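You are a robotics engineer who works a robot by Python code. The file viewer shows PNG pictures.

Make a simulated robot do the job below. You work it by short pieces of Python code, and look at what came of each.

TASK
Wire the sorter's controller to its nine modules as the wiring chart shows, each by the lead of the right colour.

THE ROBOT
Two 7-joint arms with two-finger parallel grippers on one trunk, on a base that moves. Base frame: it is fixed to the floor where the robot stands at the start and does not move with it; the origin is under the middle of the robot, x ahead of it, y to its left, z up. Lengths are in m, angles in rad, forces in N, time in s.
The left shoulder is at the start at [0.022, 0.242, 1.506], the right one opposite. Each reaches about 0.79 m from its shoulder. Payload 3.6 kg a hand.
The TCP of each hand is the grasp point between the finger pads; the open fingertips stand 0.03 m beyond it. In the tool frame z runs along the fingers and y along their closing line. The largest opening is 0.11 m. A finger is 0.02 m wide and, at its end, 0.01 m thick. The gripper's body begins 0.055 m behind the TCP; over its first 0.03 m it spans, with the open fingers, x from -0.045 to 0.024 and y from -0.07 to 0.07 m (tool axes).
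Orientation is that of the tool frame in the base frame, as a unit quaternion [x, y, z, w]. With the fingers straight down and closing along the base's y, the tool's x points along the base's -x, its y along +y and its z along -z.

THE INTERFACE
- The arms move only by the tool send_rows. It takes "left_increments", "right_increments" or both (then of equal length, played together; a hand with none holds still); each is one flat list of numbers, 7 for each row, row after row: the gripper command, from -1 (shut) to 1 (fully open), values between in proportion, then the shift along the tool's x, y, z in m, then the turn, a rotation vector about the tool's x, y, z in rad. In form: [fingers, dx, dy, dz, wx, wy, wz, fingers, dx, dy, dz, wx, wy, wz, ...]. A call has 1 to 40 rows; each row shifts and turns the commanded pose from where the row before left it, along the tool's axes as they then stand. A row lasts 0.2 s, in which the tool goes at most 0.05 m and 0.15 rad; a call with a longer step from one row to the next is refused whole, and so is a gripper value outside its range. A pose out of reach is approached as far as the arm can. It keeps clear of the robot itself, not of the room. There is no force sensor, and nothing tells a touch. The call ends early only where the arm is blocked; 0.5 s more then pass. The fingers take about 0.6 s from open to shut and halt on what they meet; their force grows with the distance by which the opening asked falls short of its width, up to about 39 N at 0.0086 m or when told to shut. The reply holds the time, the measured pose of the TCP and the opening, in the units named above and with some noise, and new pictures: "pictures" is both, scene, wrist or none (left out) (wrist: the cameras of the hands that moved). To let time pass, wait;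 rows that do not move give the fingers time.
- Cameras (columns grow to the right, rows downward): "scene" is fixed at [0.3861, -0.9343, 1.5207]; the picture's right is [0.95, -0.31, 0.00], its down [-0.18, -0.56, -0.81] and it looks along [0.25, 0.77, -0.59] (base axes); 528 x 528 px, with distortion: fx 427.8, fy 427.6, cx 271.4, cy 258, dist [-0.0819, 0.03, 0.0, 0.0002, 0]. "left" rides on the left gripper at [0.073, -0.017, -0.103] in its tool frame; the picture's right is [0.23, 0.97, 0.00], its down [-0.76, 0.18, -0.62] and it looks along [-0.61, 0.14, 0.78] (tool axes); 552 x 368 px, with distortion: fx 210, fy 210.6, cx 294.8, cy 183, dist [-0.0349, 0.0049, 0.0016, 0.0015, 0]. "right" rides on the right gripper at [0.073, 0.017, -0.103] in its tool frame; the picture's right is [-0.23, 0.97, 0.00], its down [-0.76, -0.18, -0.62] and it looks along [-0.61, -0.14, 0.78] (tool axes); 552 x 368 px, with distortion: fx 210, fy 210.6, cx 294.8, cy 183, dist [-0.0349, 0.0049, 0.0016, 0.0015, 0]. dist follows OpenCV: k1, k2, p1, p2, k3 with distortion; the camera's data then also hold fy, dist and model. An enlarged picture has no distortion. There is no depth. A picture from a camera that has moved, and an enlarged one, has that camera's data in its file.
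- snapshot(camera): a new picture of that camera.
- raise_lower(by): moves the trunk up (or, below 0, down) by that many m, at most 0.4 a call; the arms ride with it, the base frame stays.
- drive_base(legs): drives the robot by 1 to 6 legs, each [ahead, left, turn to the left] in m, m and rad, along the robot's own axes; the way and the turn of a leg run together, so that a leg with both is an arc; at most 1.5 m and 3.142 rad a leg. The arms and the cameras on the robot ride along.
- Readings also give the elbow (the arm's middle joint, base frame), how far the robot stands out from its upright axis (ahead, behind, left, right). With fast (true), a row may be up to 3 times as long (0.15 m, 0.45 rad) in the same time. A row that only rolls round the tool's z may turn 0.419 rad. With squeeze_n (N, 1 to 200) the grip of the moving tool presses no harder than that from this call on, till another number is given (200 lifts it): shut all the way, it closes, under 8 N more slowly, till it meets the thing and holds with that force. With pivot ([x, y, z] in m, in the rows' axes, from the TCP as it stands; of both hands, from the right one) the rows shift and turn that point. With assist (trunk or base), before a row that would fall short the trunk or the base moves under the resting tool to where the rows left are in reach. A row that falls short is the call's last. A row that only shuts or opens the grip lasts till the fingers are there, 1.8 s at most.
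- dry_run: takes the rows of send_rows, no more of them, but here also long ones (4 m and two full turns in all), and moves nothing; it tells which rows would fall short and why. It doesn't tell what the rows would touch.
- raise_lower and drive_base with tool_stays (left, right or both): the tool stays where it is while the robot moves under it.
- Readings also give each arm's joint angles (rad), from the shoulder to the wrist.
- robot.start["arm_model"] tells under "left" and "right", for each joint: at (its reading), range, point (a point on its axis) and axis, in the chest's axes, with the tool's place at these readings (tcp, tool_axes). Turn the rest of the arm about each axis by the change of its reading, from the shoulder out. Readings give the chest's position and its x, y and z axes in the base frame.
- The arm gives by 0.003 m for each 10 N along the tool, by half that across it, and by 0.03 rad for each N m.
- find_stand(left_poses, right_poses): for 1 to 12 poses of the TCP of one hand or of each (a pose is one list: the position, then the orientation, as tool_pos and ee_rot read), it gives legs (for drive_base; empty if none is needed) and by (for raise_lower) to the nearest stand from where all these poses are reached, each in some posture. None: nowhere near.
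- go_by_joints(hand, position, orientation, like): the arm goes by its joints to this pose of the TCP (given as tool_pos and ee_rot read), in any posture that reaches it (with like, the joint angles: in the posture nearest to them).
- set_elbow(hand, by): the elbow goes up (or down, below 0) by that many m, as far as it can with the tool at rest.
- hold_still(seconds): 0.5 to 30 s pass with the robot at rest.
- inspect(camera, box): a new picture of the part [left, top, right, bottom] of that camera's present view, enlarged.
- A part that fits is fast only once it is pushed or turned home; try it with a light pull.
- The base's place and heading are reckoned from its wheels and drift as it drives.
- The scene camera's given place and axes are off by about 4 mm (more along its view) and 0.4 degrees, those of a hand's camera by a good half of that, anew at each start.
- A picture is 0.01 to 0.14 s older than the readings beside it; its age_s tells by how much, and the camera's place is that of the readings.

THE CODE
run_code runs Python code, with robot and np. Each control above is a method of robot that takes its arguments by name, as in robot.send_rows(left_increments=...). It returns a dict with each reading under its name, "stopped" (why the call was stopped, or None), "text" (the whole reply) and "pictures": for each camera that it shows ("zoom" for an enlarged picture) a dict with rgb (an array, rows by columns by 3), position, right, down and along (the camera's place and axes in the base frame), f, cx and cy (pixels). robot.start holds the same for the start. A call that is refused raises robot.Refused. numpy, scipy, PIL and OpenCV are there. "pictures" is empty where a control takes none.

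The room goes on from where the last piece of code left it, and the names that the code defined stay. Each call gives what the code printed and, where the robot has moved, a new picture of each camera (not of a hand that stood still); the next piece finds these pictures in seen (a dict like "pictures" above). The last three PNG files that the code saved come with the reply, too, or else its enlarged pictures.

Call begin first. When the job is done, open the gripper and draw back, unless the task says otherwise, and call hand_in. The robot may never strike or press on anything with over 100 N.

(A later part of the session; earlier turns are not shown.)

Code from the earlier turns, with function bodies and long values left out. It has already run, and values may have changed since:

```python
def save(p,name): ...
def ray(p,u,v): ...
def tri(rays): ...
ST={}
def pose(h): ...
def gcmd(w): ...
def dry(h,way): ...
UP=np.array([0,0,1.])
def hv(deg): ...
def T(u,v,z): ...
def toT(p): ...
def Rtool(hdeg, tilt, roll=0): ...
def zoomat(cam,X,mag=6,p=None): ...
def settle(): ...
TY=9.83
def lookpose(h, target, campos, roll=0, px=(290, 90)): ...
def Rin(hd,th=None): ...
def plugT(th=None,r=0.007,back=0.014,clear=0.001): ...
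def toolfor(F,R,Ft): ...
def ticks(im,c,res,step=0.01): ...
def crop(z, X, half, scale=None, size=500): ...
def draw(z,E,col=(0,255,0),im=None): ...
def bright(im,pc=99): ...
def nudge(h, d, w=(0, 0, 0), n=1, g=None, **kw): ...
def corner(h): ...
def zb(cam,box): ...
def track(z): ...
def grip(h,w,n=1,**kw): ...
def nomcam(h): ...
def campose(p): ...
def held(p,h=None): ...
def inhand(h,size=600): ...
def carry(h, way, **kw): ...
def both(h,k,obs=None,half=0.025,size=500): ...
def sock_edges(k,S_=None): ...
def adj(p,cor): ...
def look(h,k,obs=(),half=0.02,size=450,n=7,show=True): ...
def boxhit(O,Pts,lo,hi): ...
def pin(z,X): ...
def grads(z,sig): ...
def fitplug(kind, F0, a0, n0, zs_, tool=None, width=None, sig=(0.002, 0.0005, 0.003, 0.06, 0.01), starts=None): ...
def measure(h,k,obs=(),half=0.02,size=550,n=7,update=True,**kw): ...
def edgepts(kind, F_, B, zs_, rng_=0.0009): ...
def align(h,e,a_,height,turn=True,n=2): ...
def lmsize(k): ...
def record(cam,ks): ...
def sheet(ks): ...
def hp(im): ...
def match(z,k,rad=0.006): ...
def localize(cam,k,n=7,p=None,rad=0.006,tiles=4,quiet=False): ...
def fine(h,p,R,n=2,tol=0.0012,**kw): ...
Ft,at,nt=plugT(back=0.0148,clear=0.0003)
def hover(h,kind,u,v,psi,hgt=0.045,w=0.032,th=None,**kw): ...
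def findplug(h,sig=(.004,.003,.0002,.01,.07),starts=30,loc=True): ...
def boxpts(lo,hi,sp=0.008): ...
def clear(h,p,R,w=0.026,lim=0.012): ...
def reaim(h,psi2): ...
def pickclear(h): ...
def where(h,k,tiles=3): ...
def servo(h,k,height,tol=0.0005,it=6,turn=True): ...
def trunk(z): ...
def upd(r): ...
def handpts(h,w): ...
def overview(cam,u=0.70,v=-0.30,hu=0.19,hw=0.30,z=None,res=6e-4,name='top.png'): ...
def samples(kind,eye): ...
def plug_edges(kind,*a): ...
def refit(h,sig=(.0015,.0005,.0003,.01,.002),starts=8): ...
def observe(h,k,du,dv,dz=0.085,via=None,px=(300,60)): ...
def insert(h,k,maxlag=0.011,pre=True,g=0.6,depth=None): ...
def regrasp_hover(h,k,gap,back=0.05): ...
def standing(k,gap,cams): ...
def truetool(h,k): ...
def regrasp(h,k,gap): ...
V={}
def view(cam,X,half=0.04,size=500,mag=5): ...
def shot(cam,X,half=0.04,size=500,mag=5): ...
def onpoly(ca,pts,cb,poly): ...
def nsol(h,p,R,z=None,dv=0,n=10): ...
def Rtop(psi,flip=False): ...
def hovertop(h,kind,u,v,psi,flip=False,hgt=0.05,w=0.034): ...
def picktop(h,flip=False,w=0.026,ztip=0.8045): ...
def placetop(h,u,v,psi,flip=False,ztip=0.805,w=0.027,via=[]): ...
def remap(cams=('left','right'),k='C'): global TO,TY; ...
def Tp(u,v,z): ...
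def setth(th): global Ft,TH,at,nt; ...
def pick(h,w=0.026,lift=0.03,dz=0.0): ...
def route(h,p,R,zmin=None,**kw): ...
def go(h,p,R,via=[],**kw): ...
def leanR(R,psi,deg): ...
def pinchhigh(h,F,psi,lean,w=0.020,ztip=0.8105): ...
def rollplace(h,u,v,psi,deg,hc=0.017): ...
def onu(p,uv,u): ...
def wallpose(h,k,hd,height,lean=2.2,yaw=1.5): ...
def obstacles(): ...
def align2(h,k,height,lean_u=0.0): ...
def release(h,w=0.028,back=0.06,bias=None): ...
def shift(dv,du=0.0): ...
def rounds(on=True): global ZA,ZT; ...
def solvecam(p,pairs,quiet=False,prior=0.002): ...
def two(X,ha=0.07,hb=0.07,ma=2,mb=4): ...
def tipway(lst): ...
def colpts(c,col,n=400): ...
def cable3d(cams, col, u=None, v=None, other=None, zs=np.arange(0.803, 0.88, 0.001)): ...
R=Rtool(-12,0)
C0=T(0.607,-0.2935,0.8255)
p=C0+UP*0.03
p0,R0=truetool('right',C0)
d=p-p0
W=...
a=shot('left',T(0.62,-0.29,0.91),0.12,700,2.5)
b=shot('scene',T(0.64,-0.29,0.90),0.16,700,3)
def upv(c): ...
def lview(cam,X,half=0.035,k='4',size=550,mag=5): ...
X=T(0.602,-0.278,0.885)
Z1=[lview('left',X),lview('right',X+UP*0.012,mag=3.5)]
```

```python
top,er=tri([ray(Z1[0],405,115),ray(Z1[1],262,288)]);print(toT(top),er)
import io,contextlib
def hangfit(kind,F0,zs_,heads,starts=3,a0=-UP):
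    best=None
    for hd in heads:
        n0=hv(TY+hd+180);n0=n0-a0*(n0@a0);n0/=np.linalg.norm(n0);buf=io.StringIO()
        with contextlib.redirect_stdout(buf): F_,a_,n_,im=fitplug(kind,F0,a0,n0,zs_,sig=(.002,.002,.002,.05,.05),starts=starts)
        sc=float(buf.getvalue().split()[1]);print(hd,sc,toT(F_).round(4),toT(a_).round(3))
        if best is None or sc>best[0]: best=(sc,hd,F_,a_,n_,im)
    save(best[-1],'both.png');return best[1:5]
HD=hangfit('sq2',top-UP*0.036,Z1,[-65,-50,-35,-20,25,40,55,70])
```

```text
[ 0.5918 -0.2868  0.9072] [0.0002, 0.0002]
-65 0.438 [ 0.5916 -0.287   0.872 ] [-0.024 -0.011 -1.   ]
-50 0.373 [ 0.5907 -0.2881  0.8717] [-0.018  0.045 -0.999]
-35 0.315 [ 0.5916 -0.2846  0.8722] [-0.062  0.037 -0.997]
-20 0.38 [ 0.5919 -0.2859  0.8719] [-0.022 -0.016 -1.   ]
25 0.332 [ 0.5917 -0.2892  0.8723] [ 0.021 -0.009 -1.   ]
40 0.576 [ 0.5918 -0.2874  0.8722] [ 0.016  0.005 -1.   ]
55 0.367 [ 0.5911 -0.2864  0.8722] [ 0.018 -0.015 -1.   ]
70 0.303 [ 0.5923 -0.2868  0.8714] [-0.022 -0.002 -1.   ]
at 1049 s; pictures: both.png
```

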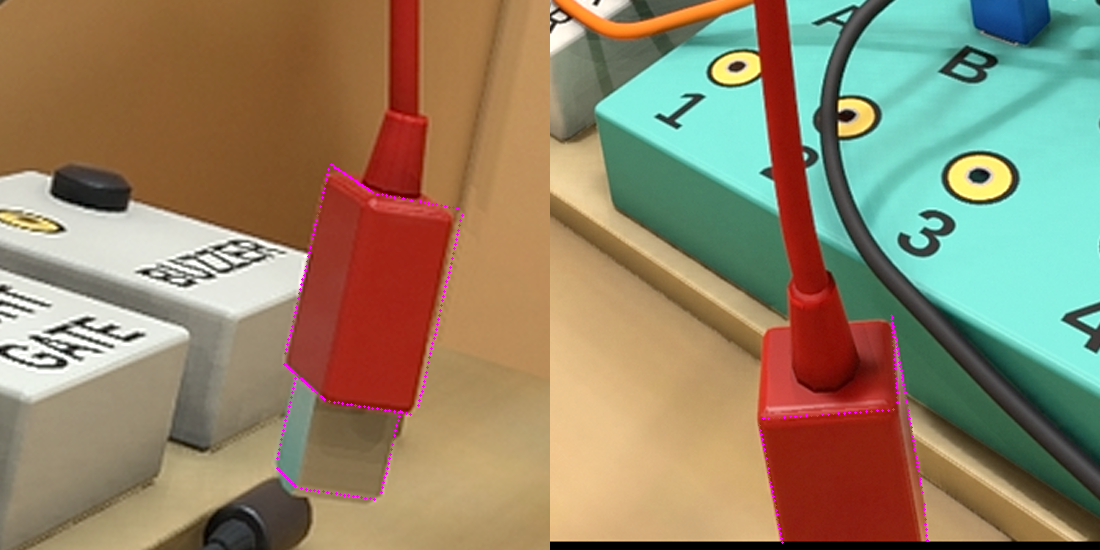

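```python
W=tipway([((0.604,-0.265,0.975),Rtool(75,46)),((0.598,-0.262,0.975),Rtool(95,46)),((0.592,-0.26,0.975),Rtool(112,46))])
print(dry('right',W)[:300]);print([clear('right',*w,0.004,0.02) for w in W])
go('right',*W[-1],via=W[:-1],step=0.01,ang=0.07);settle();settle()
X=T(0.60,-0.283,0.885)
Z1=[lview('left',X),lview('right',X+UP*0.012,mag=3.5)]
save(np.hstack([bright(z['rgb']) for z in Z1]),'both.png')
```

```text
every row is in reach
[[], [], []]
right at [ 0.5987 -0.2766  0.9922] err [-0.5  0.7 -0.9] [0.13 0.21 0.35] q [1.641, 0.534, -1.62, 1.475, 2.641, -1.326, -0.885]
  loc left 21 shift [-1.6  0.5 -0.8] turn [-0.13  0.09  0.12] px 0.34
  loc right 12 shift [-0.5  0.  -0.2] turn [ 0.14 -0.    0.04] px 0.19
at 1054 s; pictures: scene, right, both.png
```

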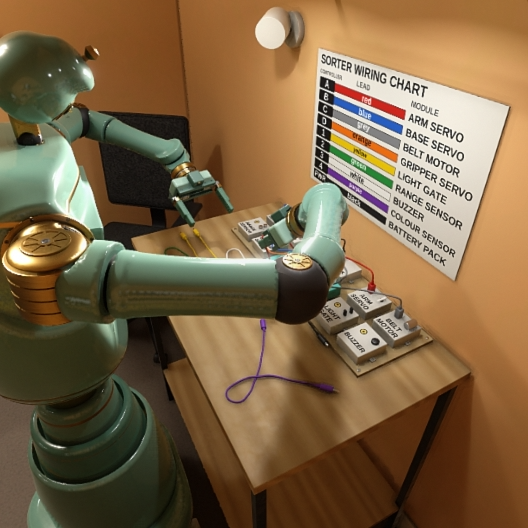

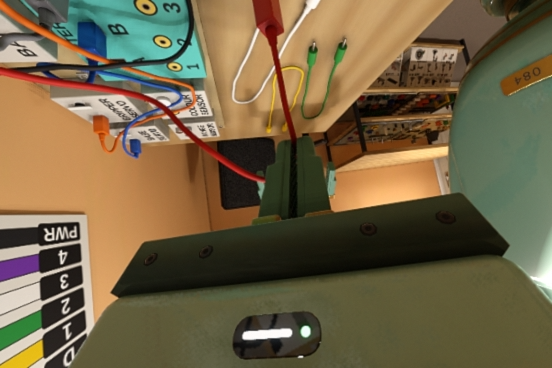

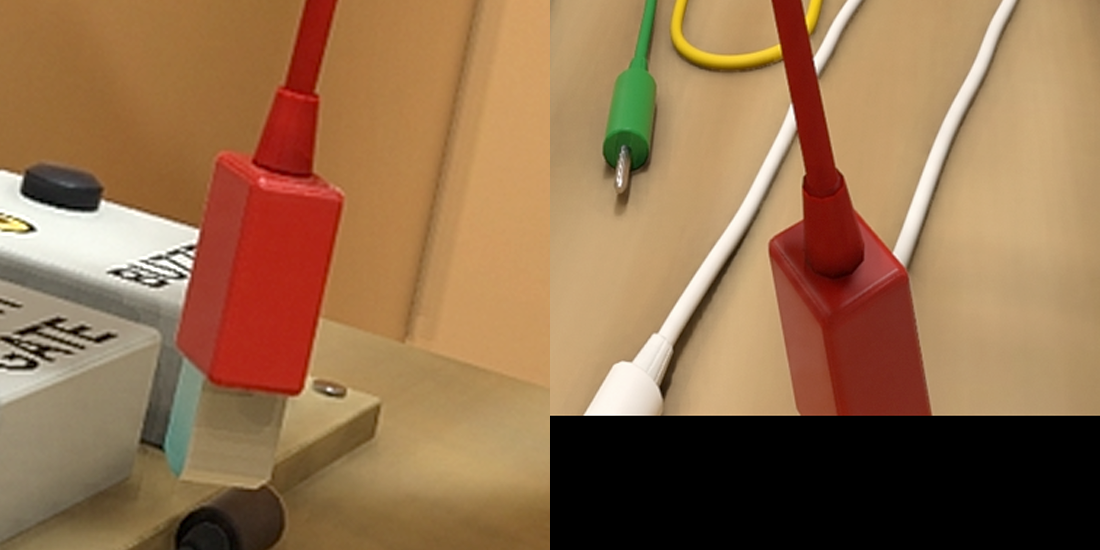

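```python
top,er=tri([ray(Z1[0],299,92),ray(Z1[1],274,183)]);print(toT(top),er)
HD=hangfit('sq2',top-UP*0.035,Z1,[32,38,44,50,56])
hd=HD[0]-90;Fh=HD[1];R=Rin(hd);p=toolfor(Fh,R,Ft)
print(hd,clear('left',p,R,0.036,0.02))
_=route('left',p-R[:,2]*0.05,R,zmin=0.95,g=gcmd(0.04))
```

```text
[ 0.6014 -0.2809  0.908 ] [0.0001, 0.0001]
32 0.385 [ 0.6014 -0.2818  0.8724] [-0.004  0.021 -1.   ]
38 0.374 [ 0.6017 -0.2816  0.8727] [ 0.022  0.005 -1.   ]
44 0.313 [ 0.6016 -0.2802  0.8724] [-0.013 -0.019 -1.   ]
50 0.275 [ 0.602  -0.2799  0.872 ] [-0.008 -0.004 -1.   ]
56 0.287 [ 0.6026 -0.2797  0.8731] [ 0.012 -0.007 -1.   ]
-58 []
left at [ 0.5759 -0.2417  0.9491] err [-0.4 -0.1  2.2] [-0.19 -0.24  0.12] q [1.766, 0.497, -1.869, 2.0, 1.318, -0.929, 0.981]
at 1057 s; pictures: scene, left, both.png
```

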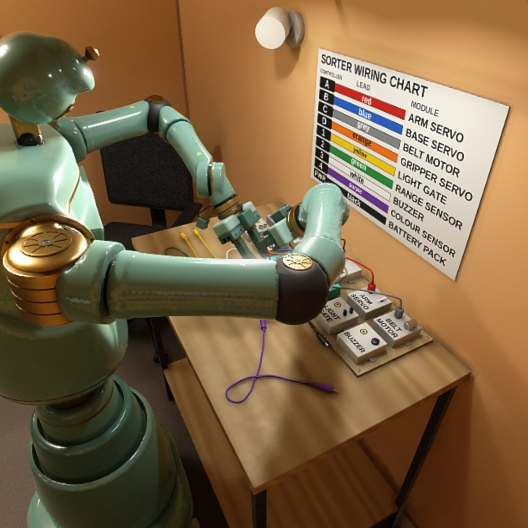

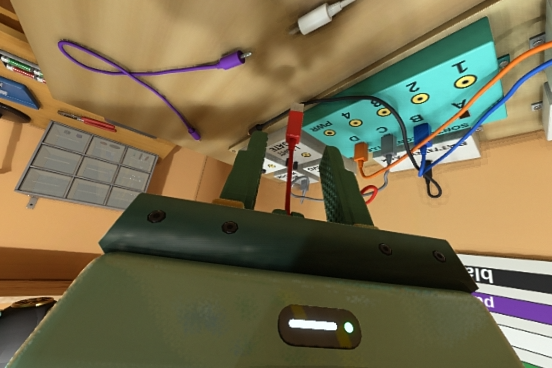

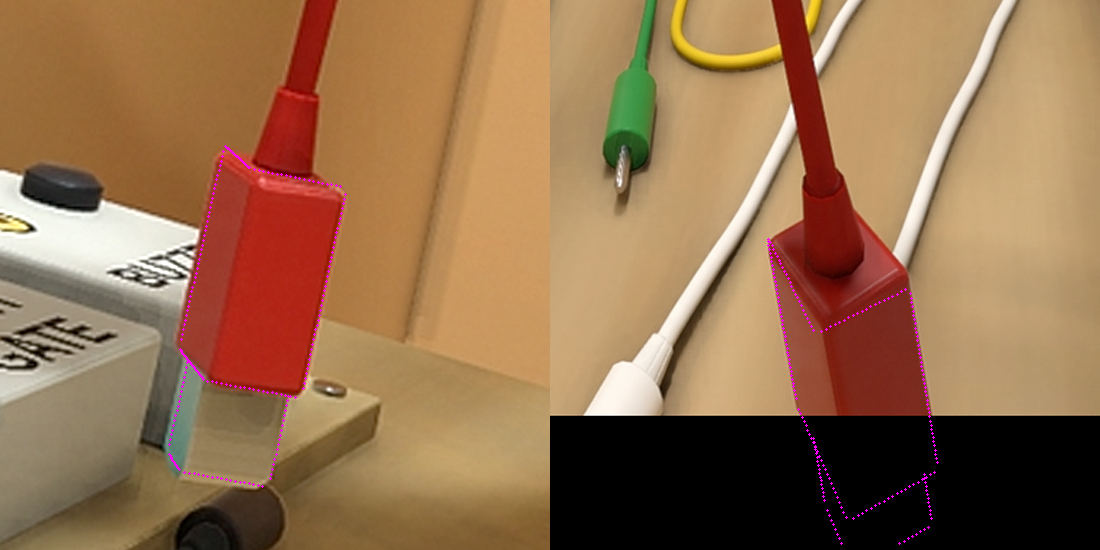

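```python
def takehang(h,Fh,hd,w=0.036,k='4'):
    R=Rin(hd);p=toolfor(Fh,R,Ft)
    go(h,p-R[:,2]*0.02,R,g=gcmd(w),step=0.012);settle()
    p0,R0=truetool(h,k);nudge(h,p-p0,n=4);settle()
    for i in range(2):
        p0,R0=truetool(h,k);d=p-p0;print('off',(toT(d)*1000).round(1))
        if np.linalg.norm(d)<0.0013: break
        nudge(h,d*0.8,n=2);settle()
def yawabout(h,F,h0,h1,**kw):
    n=int(abs(h1-h0)/15)+1;W=[(toolfor(F,Rin(x),Ft),Rin(x)) for x in np.linspace(h0,h1,n+1)[1:]]
    go(h,*W[-1],via=W[:-1],ang=0.09,**kw);settle()
hd=-56
takehang('left',Fh,hd)
save(shot('left',Fh+UP*0.01,0.03,500,3),'a.png')
grip('left',0.018);print(grip('left',0.008,2))
yawabout('left',Fh,hd,0)
save(shot('left',Fh+UP*0.01,0.03,500,3),'b.png')
```

```text
left at [ 0.5858 -0.2572  0.923 ] err [ 1.3 -0.2  0.6] [-0.19  0.14 -0.09] q [1.705, 0.433, -1.873, 1.915, 1.26, -0.925, 1.019]
off [ 0.1 -2.  -6.5]
off [ 0.2 -1.1 -3.3]
0.012
left at [ 0.5817 -0.2838  0.8991] err [-0.7 -2.1 -6.9] [ 1.36  0.43 -0.13] q [1.655, 0.037, -1.897, 1.752, 1.374, -1.737, 2.428]
at 1069 s; pictures: scene, right, left, a.png, b.png
```

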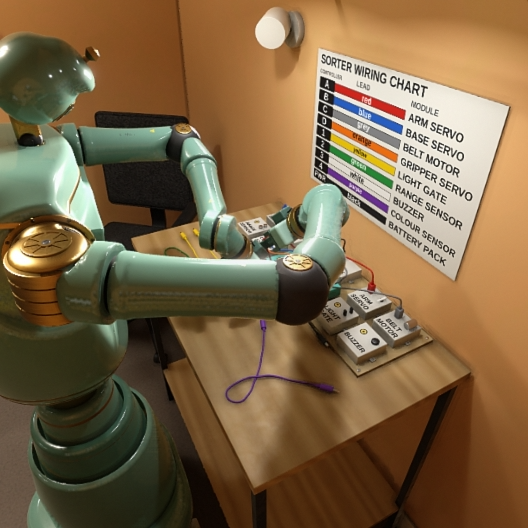

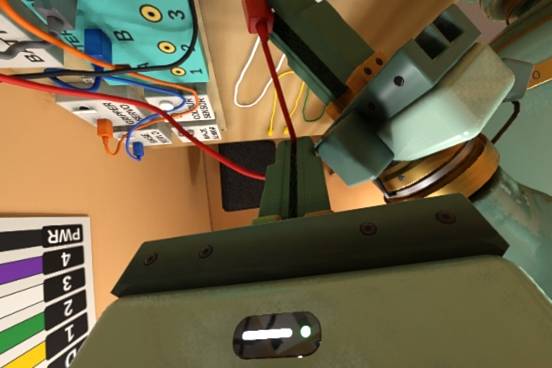

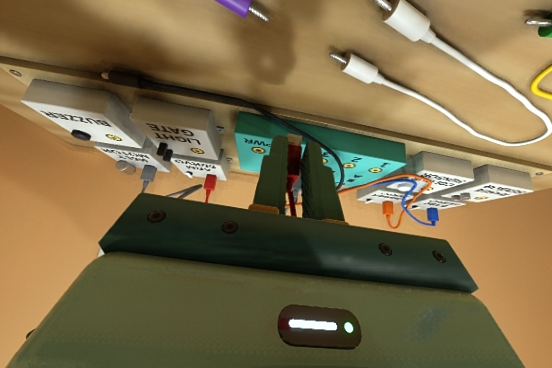

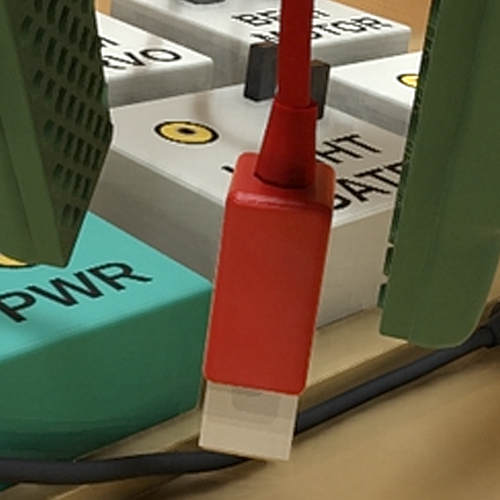

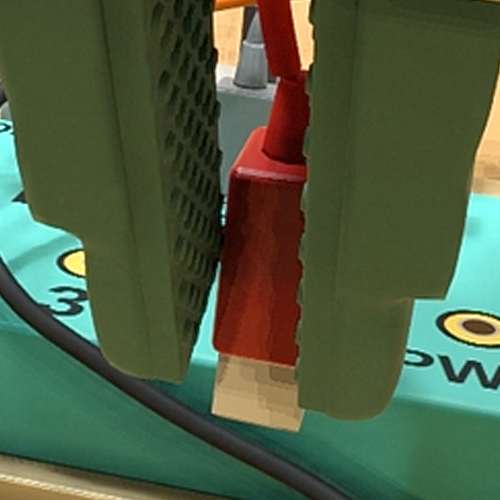

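```python
settle()
print('right',toT(pose('right')[0]),'left',toT(pose('left')[0]),ST['right_width'],ST['left_width'])
pr,Rr=pose('right');tipr=pr+Rr[:,2]*0.026
pl,Rl=pose('left');print('right fingertip in left tool frame',(Rl.T@(tipr-pl)).round(4))
a=shot('right',tipr,0.05,600,2);b=shot('scene',tipr,0.09,600,6);save(np.hstack([a,b]),'both.png')
```

```text
right [ 0.5998 -0.279   0.9896] left [ 0.5817 -0.2849  0.8971] 0.0023 0.0119
right fingertip in left tool frame [-0.051   0.0251 -0.0542]
at 1069 s; pictures: scene, both.png
```

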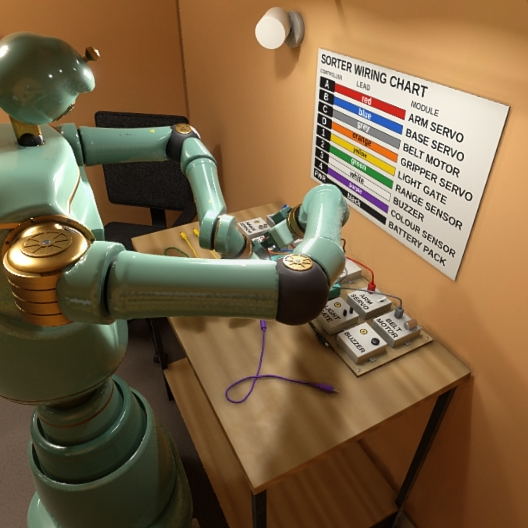

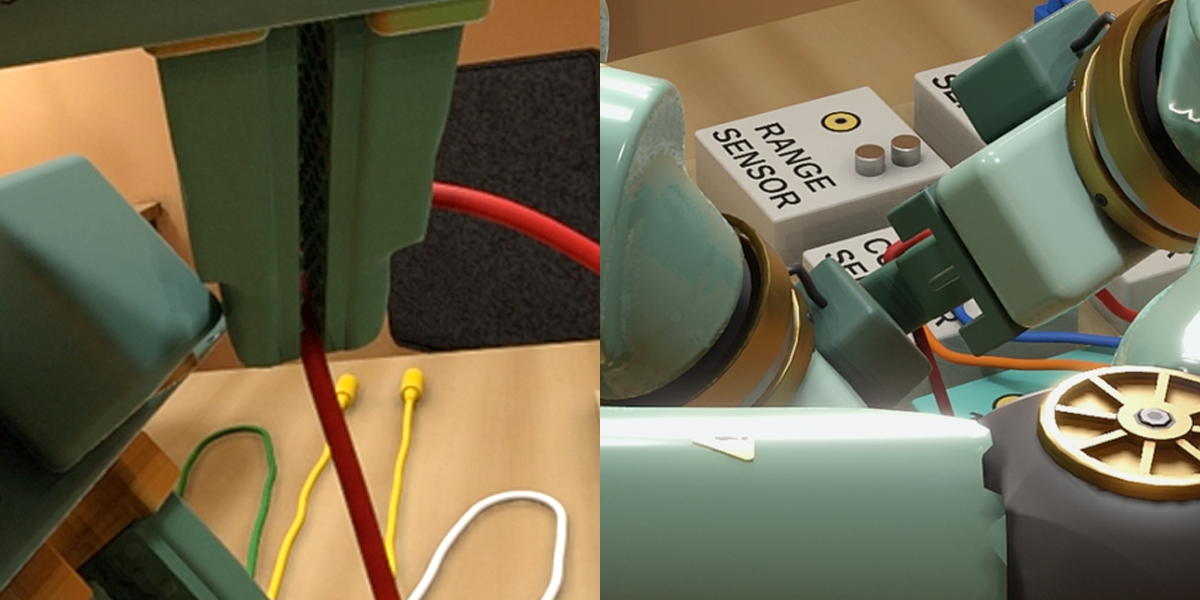

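```python
nudge('left',T(-0.012,-0.004,0.004),n=3);settle()
print('right',toT(pose('right')[0]),'left',toT(pose('left')[0]))
grip('right',0.008,2);settle()
print('right',toT(pose('right')[0]),'left',toT(pose('left')[0]))
nudge('right',T(0.003,0.004,0.022),n=4);settle()
pr,Rr=pose('right');tipr=pr+Rr[:,2]*0.026
a=shot('right',tipr,0.05,600,2);b=shot('scene',tipr,0.09,600,6);save(np.hstack([a,b]),'both.png')
print('right',toT(pose('right')[0]),'left',toT(pose('left')[0]))
```

```text
right [ 0.5978 -0.2785  0.991 ] left [ 0.5722 -0.2888  0.9019]
right [ 0.5976 -0.2782  0.991 ] left [ 0.5719 -0.2888  0.9015]
right [ 0.6011 -0.2727  1.0152] left [ 0.5715 -0.2894  0.9004]
at 1074 s; pictures: scene, right, left, both.png
```

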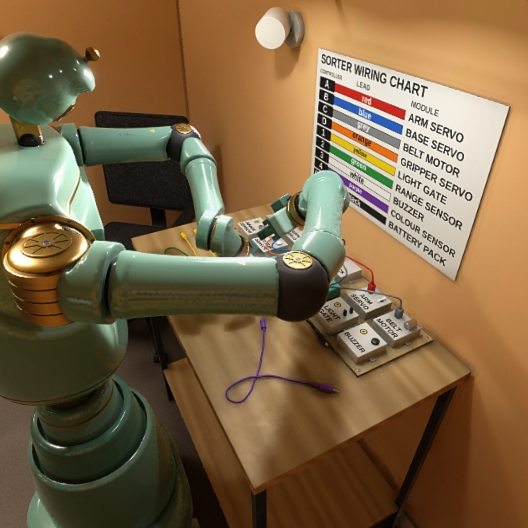

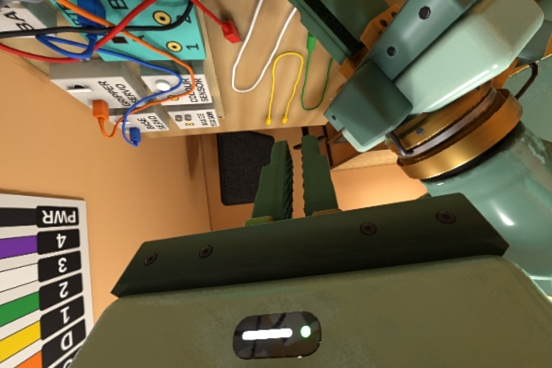

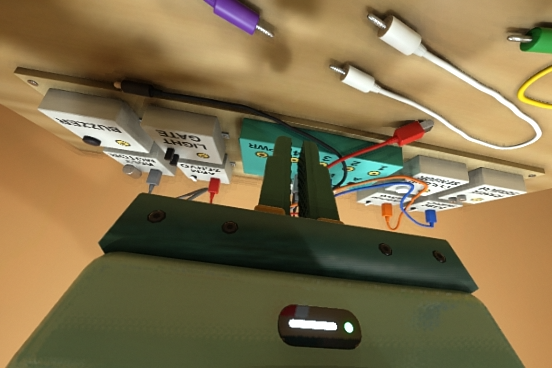

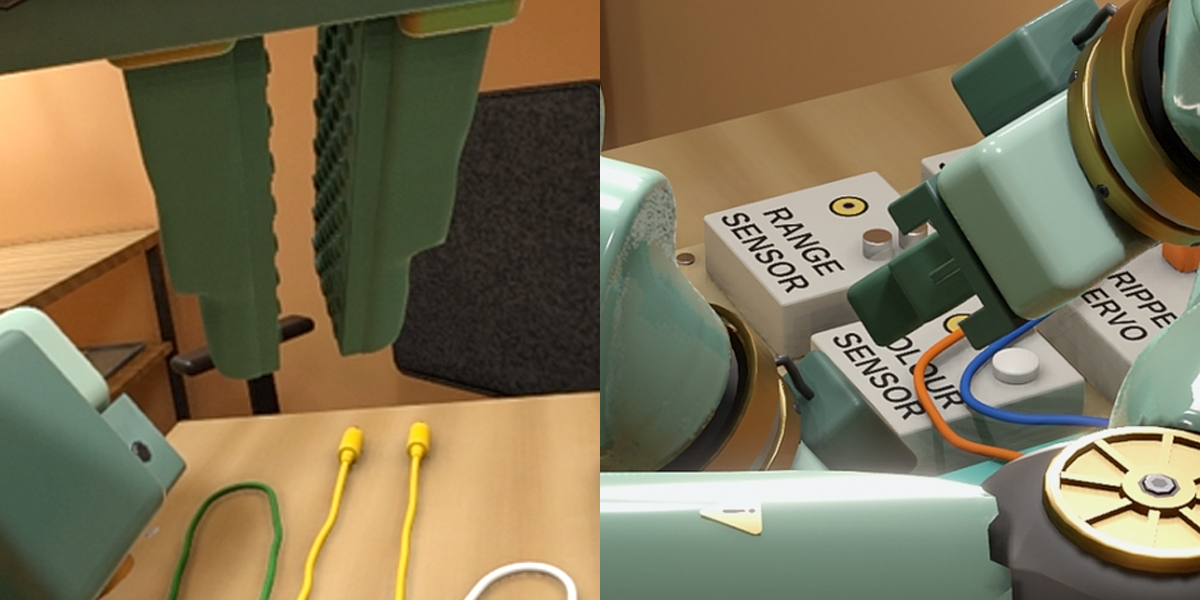

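```python
nudge('right',T(0.0,-0.09,0.04),n=5);settle()
nudge('left',T(-0.01,0.02,0.06),n=4);settle()
_=route('left',T(0.60,-0.17,0.96),Rtool(-30,10),g=gcmd(0.05))
overview('left',u=0.64,v=-0.19,hu=0.12,hw=0.15,z=0.808,res=0.0003,name='top.png')
X=T(0.62,-0.16,0.808)
a=shot('left',X,0.05,600,2.5);b=shot('scene',T(0.72,-0.25,0.85),0.18,600,3);save(np.hstack([a,b]),'both.png')
```

```text
left at [ 0.5977 -0.1691  0.9591] err [-2.4  0.5 -0.9] [-0.03  0.09 -0.42] q [1.693, 0.48, -1.634, 1.806, 1.897, -1.658, 1.339]
at 1081 s; pictures: scene, right, left, top.png, both.png
```

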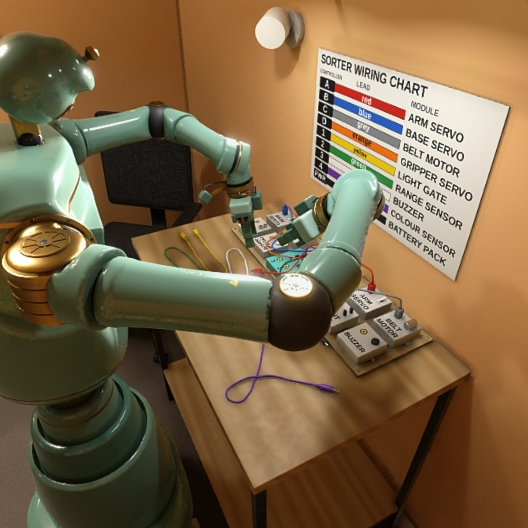

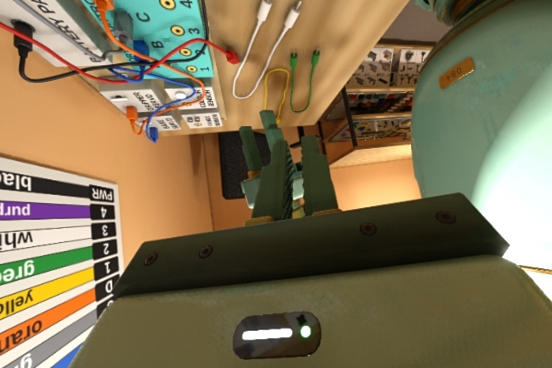

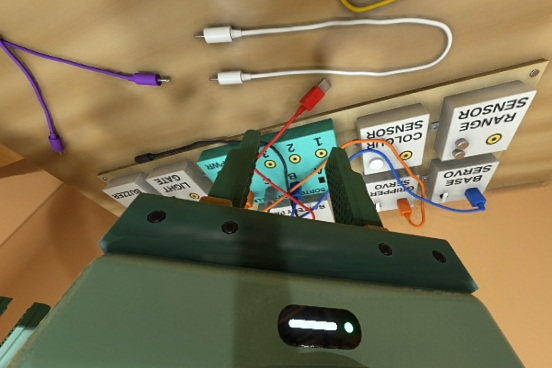

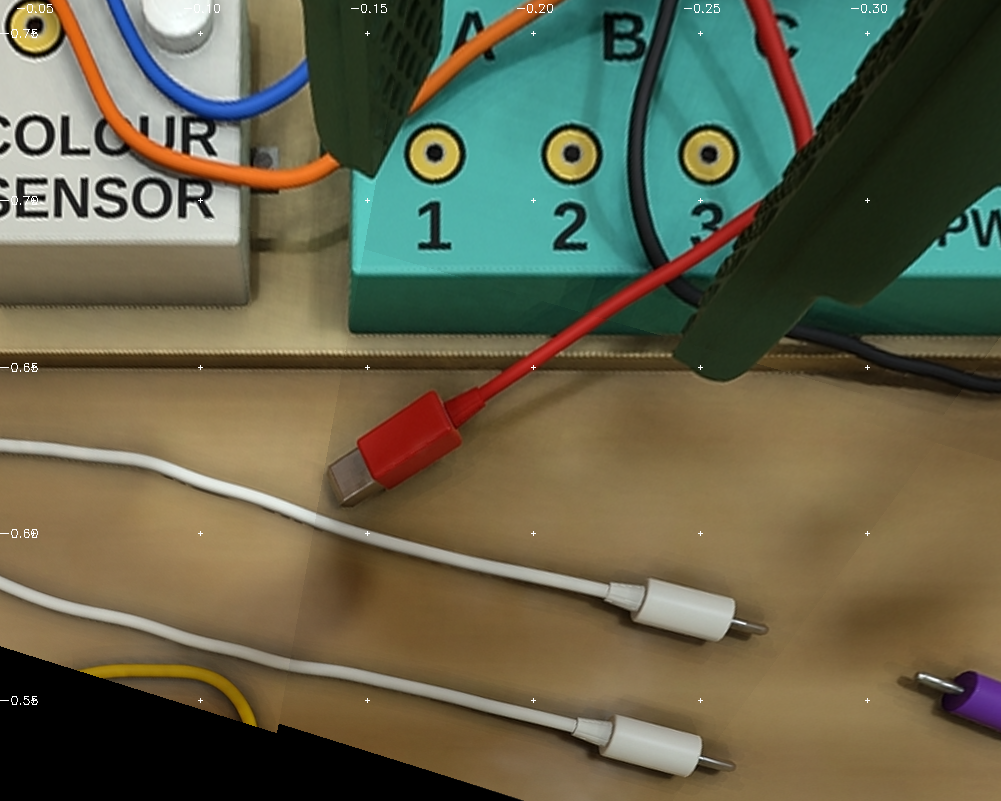

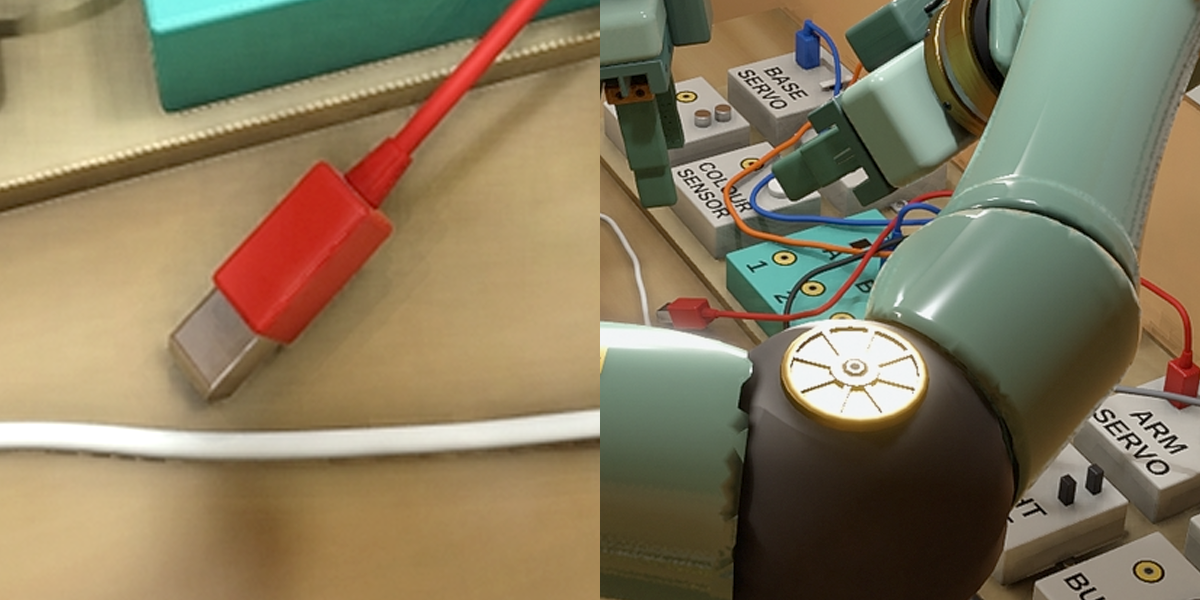

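```python
from scipy.spatial import cKDTree
def hh(pl,Rl,wl,pr,Rr,wr):
    A={k:pl+v@Rl.T for k,v in handpts('left',wl).items()};B={k:pr+v@Rr.T for k,v in handpts('right',wr).items()}
    return min((round(float(cKDTree(a).query(b)[0].min())*1000,1),ka,kb) for ka,a in A.items() for kb,b in B.items())
X=T(0.69,-0.25,0.86)
p_,R_=lookpose('right',X,X+T(-0.12,-0.27,0.14),roll=180,px=(300,60))
_=route('right',p_,R_,zmin=1.03,g=1)
a=shot('left',X,0.09,650,1.8);b=shot('right',X,0.09,650,3);save(np.hstack([a,b]),'both.png')
for u in(0.65,0.66,0.67,0.68,0.69,0.70,0.71,0.72,0.73,0.74): print(cable3d([V['right'],V['left']],'red',u=u,other=np.arange(-0.29,-0.17,0.001),zs=np.arange(0.81,0.93,0.001)))
```

```text
right at [ 0.6368 -0.4096  1.0043] err [0.6 1.6 1.1] [-0.02 -0.14 -0.22] q [1.484, 1.042, -1.477, 1.829, 2.187, -0.731, -0.518]
(array([ 0.65 , -0.215,  0.838]), 51.2)
(array([ 0.66 , -0.24 ,  0.853]), 35.2)
(array([ 0.67 , -0.221,  0.896]), 9.5)
(array([ 0.68 , -0.246,  0.864]), 20.8)
(array([ 0.69 , -0.24 ,  0.866]), 27.7)
(array([ 0.7  , -0.235,  0.868]), 32.6)
(array([ 0.71 , -0.228,  0.87 ]), 33.2)
(array([ 0.72 , -0.221,  0.872]), 27.7)
(array([ 0.73 , -0.215,  0.873]), 20.8)
(array([ 0.74 , -0.29 ,  0.864]), 28.3)
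at 1085 s; pictures: scene, right, both.png
```

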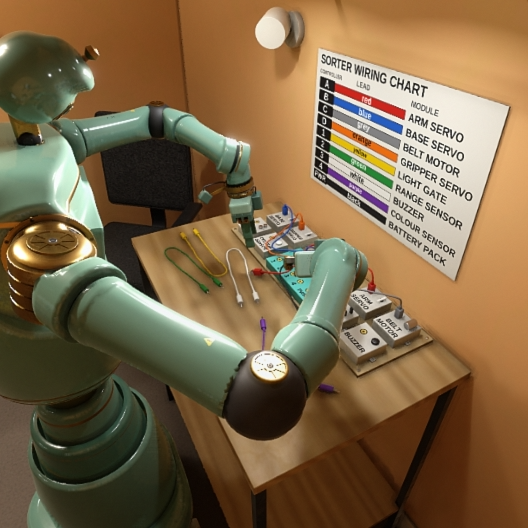

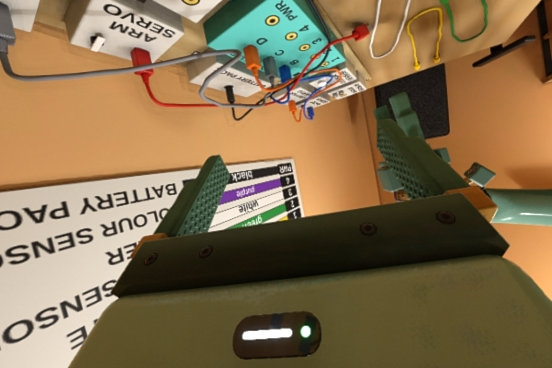

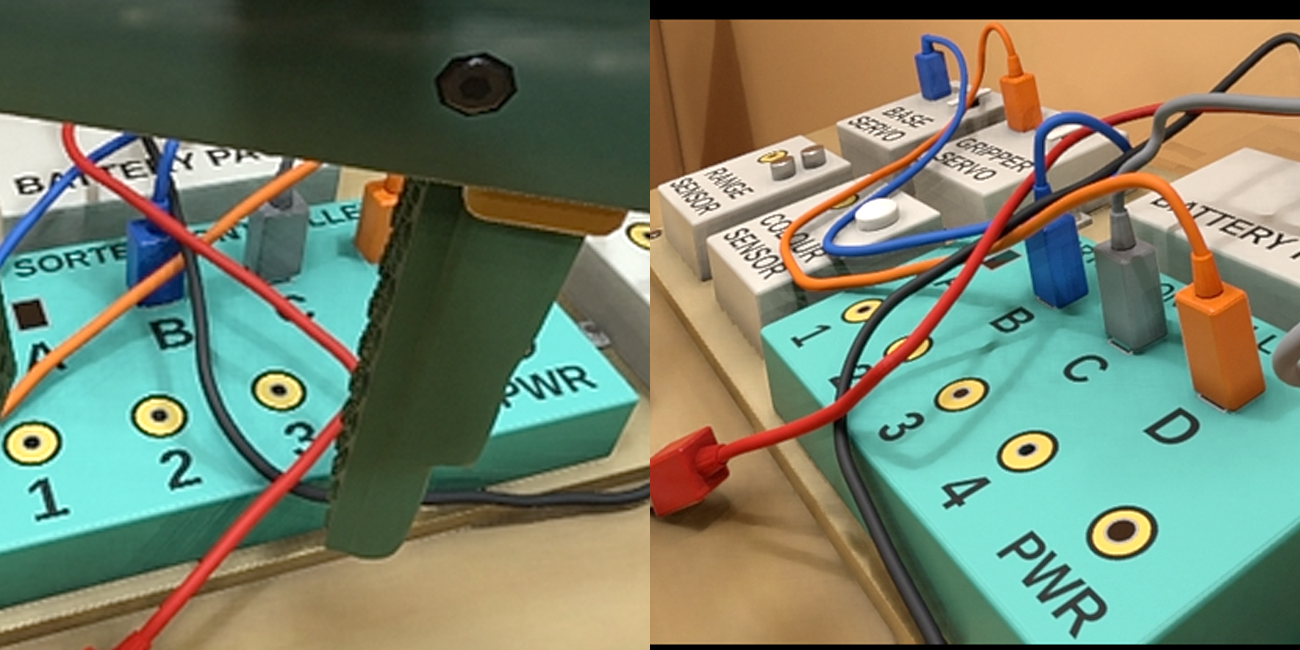

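```python
R=Rtool(27,0);C0=T(0.688,-0.2415,0.858);p=C0+UP*0.03
print(clear('left',p,R,0.02,0.015),hh(p,R,0.02,*pose('right'),0.11),hh(p+UP*0.08,R,0.02,*pose('right'),0.11))
go('left',p+UP*0.07,R,g=gcmd(0.02));settle()
go('left',p+UP*0.025,R,step=0.012);settle()
p0,R0=truetool('left','3');d=p-p0;print((toT(d)*1000).round(1))
a=shot('left',C0+UP*0.01,0.04,600,3);b=shot('right',C0+UP*0.01,0.05,600,5);save(np.hstack([a,b]),'both.png')
for u in(0.68,0.69,0.70): print(cable3d([V['right'],V['left']],'red',u=u,other=np.arange(-0.27,-0.21,0.001),zs=np.arange(0.84,0.89,0.001)))
```

```text
[] (44.6, 'cam', 'fing') (81.5, 'cam', 'fing')
left at [ 0.6898 -0.2411  0.9591] err [1.7 0.7 1.1] [-0.18  0.18  0.26] q [1.738, -0.002, -1.73, 0.922, 2.22, -1.749, 1.955]
left at [ 0.6898 -0.2424  0.9115] err [ 2.  -0.6 -1.5] [-0.04  0.11  0.15] q [1.649, -0.019, -1.742, 0.88, 2.128, -1.669, 1.901]
[ -1.9  -0.7 -23.6]
(array([ 0.68 , -0.246,  0.865]), 115.0)
(array([ 0.69 , -0.241,  0.867]), 123.0)
(array([ 0.7  , -0.235,  0.867]), 19.7)
at 1089 s; pictures: scene, left, both.png
```

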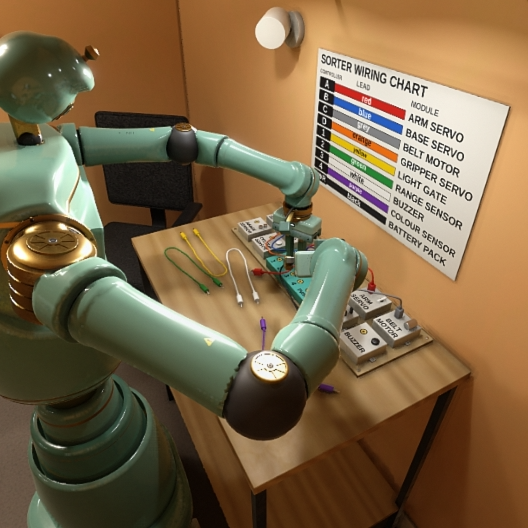

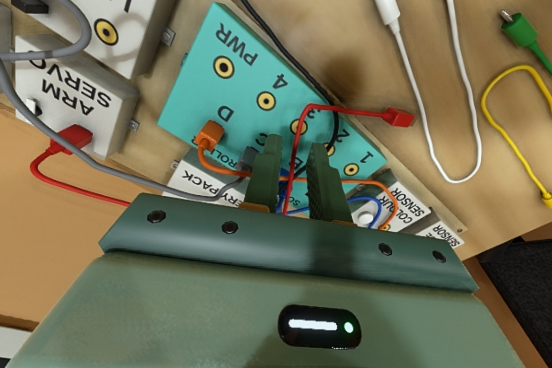

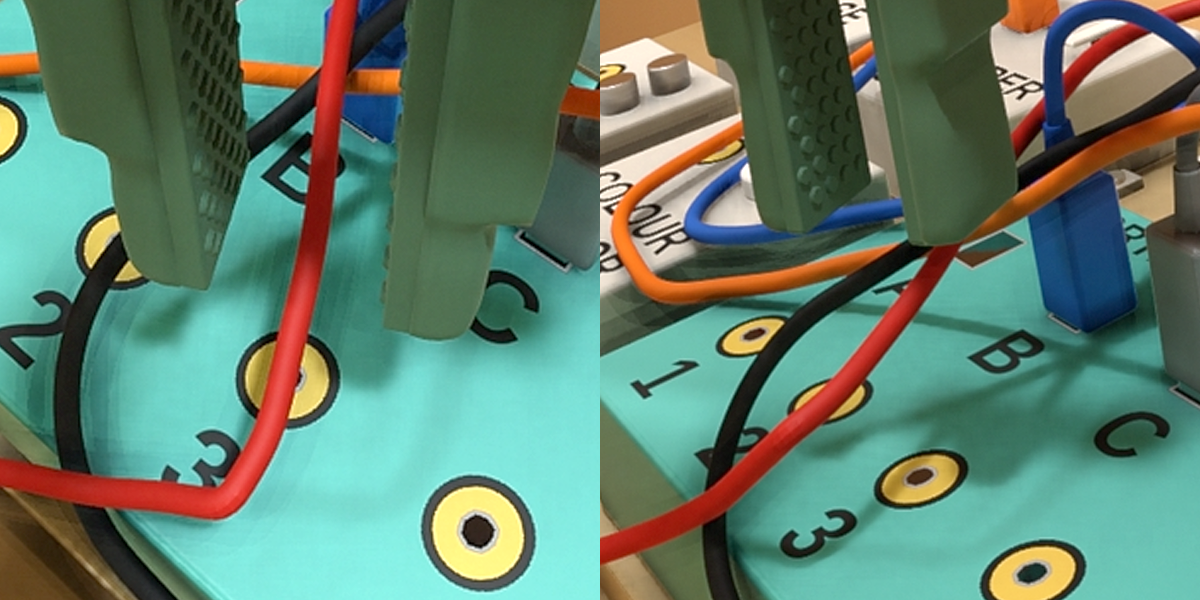

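```python
nudge('left',d+UP*0.001,n=4);settle();print(grip('left',0.001,3))
go('right',T(0.58,-0.46,1.02),pose('right')[1]);settle()
W=tipway([((0.675,-0.245,0.91),Rtool(20,10)),((0.655,-0.245,0.955),Rtool(0,28)),((0.635,-0.245,0.99),Rtool(-30,42)),((0.625,-0.245,1.005),Rtool(-65,48))])
print(dry('left',W)[:300]);print([clear('left',*w,0.004,0.02) for w in W],[hh(*w,0.004,*pose('right'),0.11) for w in W])
go('left',*W[-1],via=W[:-1],step=0.01,ang=0.07);settle();settle()
a=shot('right',T(0.64,-0.25,0.92),0.14,700,2);b=shot('scene',T(0.68,-0.27,0.90),0.18,700,3);save(np.hstack([a,b]),'both.png')
```

```text
0.0021
right at [ 0.5804 -0.4593  1.0199] err [ 0.3  0.7 -0.1] [ 0.1  -0.05 -0.11] q [1.447, 1.286, -1.422, 2.018, 2.278, -0.775, -0.578]
every row is in reach
[[], [], [], []] [(95.3, 'cam', 'fing'), (116.2, 'body', 'fing'), (143.6, 'body', 'fing'), (169.9, 'fing', 'fing')]
left at [ 0.6138 -0.2273  1.0221] err [-3.  -0.4 -0.3] [ 0.11 -0.1   0.08] q [1.812, 0.646, -1.777, 1.955, 1.501, -0.684, 0.513]
at 1102 s; pictures: scene, right, left, both.png
```

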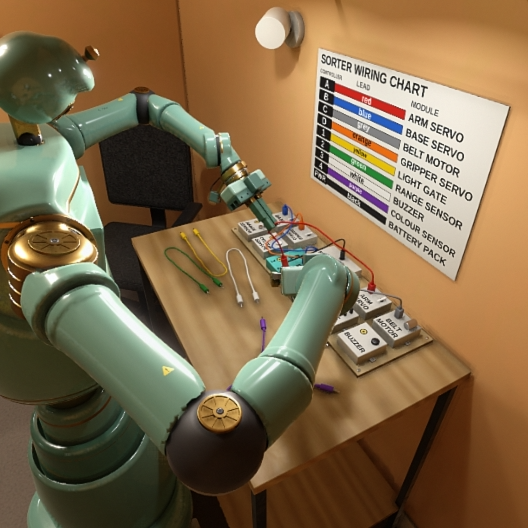

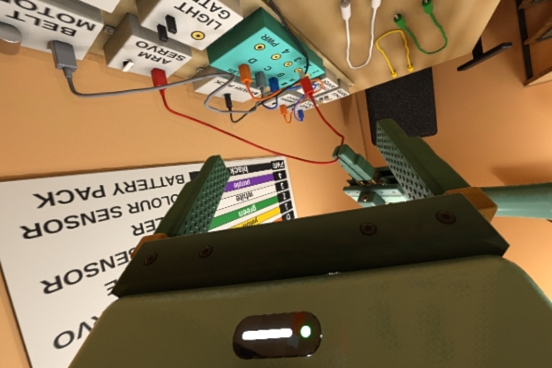

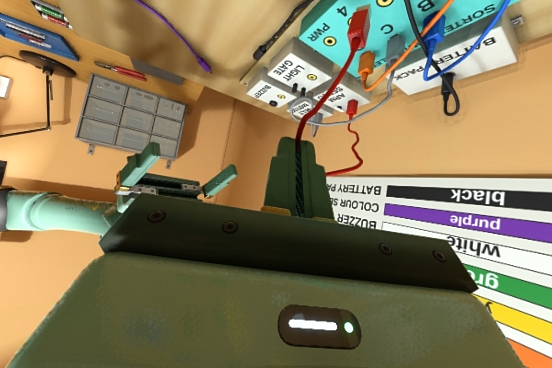

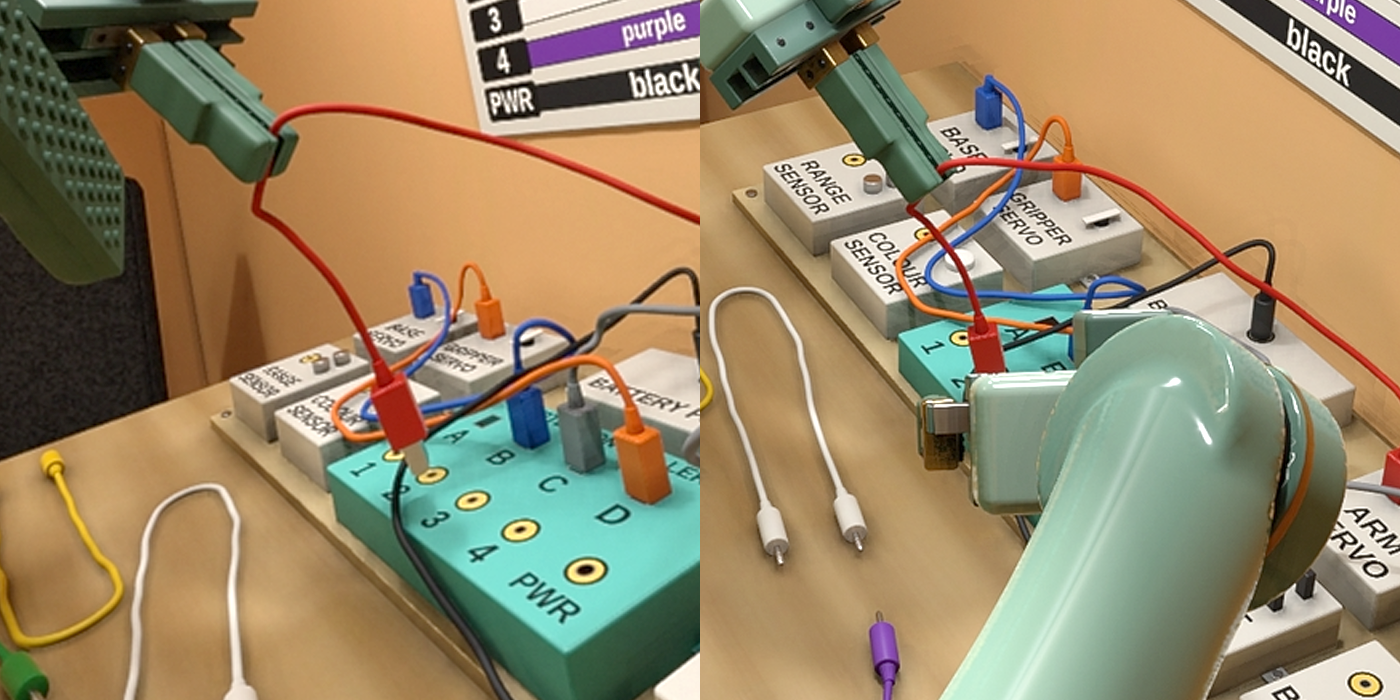

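```python
X,er=tri([ray(V['right'],400,410),ray(V['scene'],288,352)]);print(toT(X),er)
Z1=[lview('right',X),lview('left',X,mag=4)]
save(np.hstack([bright(z['rgb']) for z in Z1]),'both.png')
```

```text
[ 0.6614 -0.2394  0.8852] [0.0003, 0.0003]
  loc right 22 shift [-0.2  0.   0.1] turn [ 0.17 -0.    0.04] px 0.12
  loc left 17 shift [-1.3  0.1  0.6] turn [-0.15 -0.07  0.08] px 0.19
at 1102 s; pictures: both.png
```

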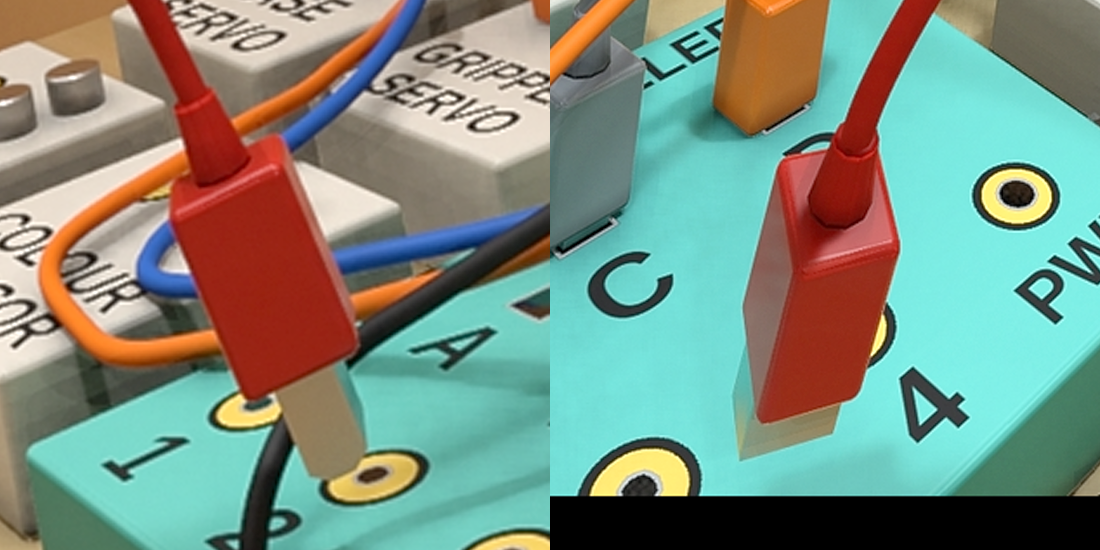

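```python
top,er=tri([ray(Z1[0],196,98),ray(Z1[1],308,140)]);print(toT(top),er)
tipx,er=tri([ray(Z1[0],340,468),ray(Z1[1],237,420)]);print(toT(tipx),er)
a0=(X-top)/np.linalg.norm(X-top);a0=(tipx-top)/np.linalg.norm(tipx-top);print(toT(a0))
HD=hangfit('sq2',top+a0*0.035,Z1,[35,43,51,59,67,75],a0=a0)
print(HD[0],toT(HD[1]),toT(HD[2]),toT(HD[3]))
```

```text
[ 0.6563 -0.2363  0.9083] [0.0003, 0.0003]
[ 0.6652 -0.241   0.8604] [0.0006, 0.0006]
[ 0.1814 -0.0977 -0.9785]
35 0.347 [ 0.6634 -0.2435  0.8751] [ 0.205 -0.106 -0.973]
43 0.312 [ 0.6637 -0.2417  0.8741] [ 0.199 -0.078 -0.977]
51 0.344 [ 0.6637 -0.2402  0.874 ] [ 0.197 -0.074 -0.978]
59 0.535 [ 0.6635 -0.239   0.874 ] [ 0.19  -0.083 -0.978]
67 0.502 [ 0.6631 -0.2391  0.8743] [ 0.209 -0.061 -0.976]
75 0.418 [ 0.6623 -0.2399  0.874 ] [ 0.176 -0.084 -0.981]
59 [ 0.6635 -0.239   0.874 ] [ 0.1904 -0.0831 -0.9782] [-0.5101 -0.8597 -0.0262]
at 1102 s; pictures: both.png
```

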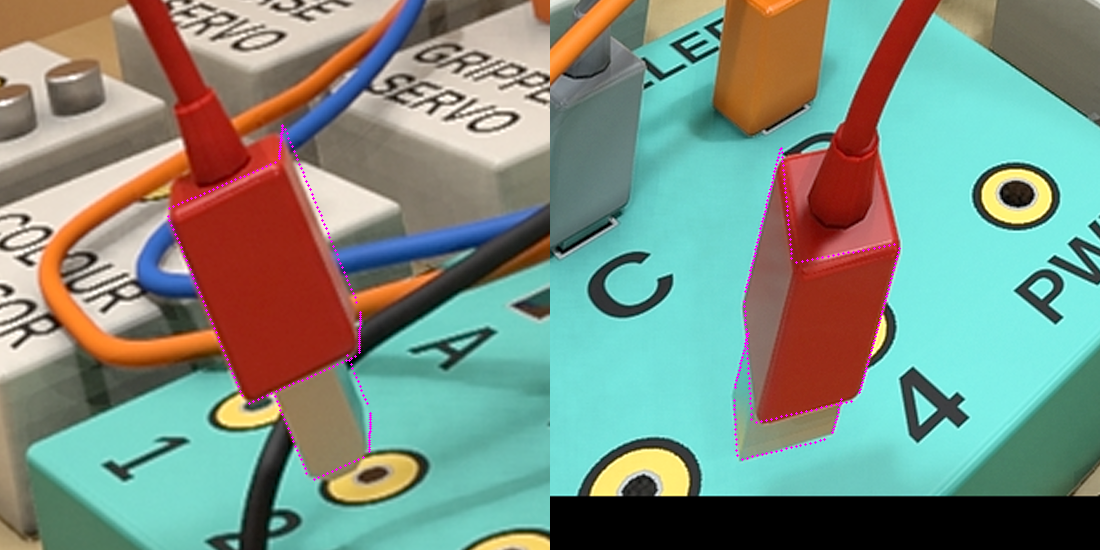

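```python
def Rfrom(a,n):
    n=n-a*(n@a);n/=np.linalg.norm(n);return np.stack([a,np.cross(n,a),n],1)@np.stack([at,np.cross(nt,at),nt],1).T
HD=hangfit('sq2',HD[1],Z1,[61,63],a0=HD[2])
_,Fh,ah,nh=HD;R=Rfrom(ah,nh);p=toolfor(Fh,R,Ft);back=nh*[1,1,0]
for s in(0.07,0.04,0.02,0): print(s,hh(*pose('left'),0.004,p+back*s,R,0.04),clear('right',p+back*s,R,0.04,0.02))
if hh(*pose('left'),0.004,p,R,0.04)[0]>15:
    go('right',p+back*0.07,R,via=[(p+back*0.11+UP*0.05,R)],g=gcmd(0.04));settle()
    go('right',p+back*0.025,R,step=0.012);settle()
    p0,R0=truetool('right','4');print((toT(p+back*0.025-p0)*1000).round(1))
    Z1=[lview('right',Fh+UP*0.01,mag=3.5),lview('left',Fh+UP*0.01,mag=4)]
    HD=hangfit('sq2',Fh,Z1,[58,62,66],a0=ah)
```

```text
61 0.569 [ 0.6633 -0.2389  0.874 ] [ 0.189 -0.077 -0.979]
63 0.569 [ 0.6633 -0.2389  0.8742] [ 0.187 -0.094 -0.978]
0.07 (57.2, 'fing', 'box') []
0.04 (32.4, 'fing', 'box') []
0.02 (16.3, 'fing', 'box') []
0 (2.4, 'fing', 'box') []
at 1102 s; pictures: both.png
```

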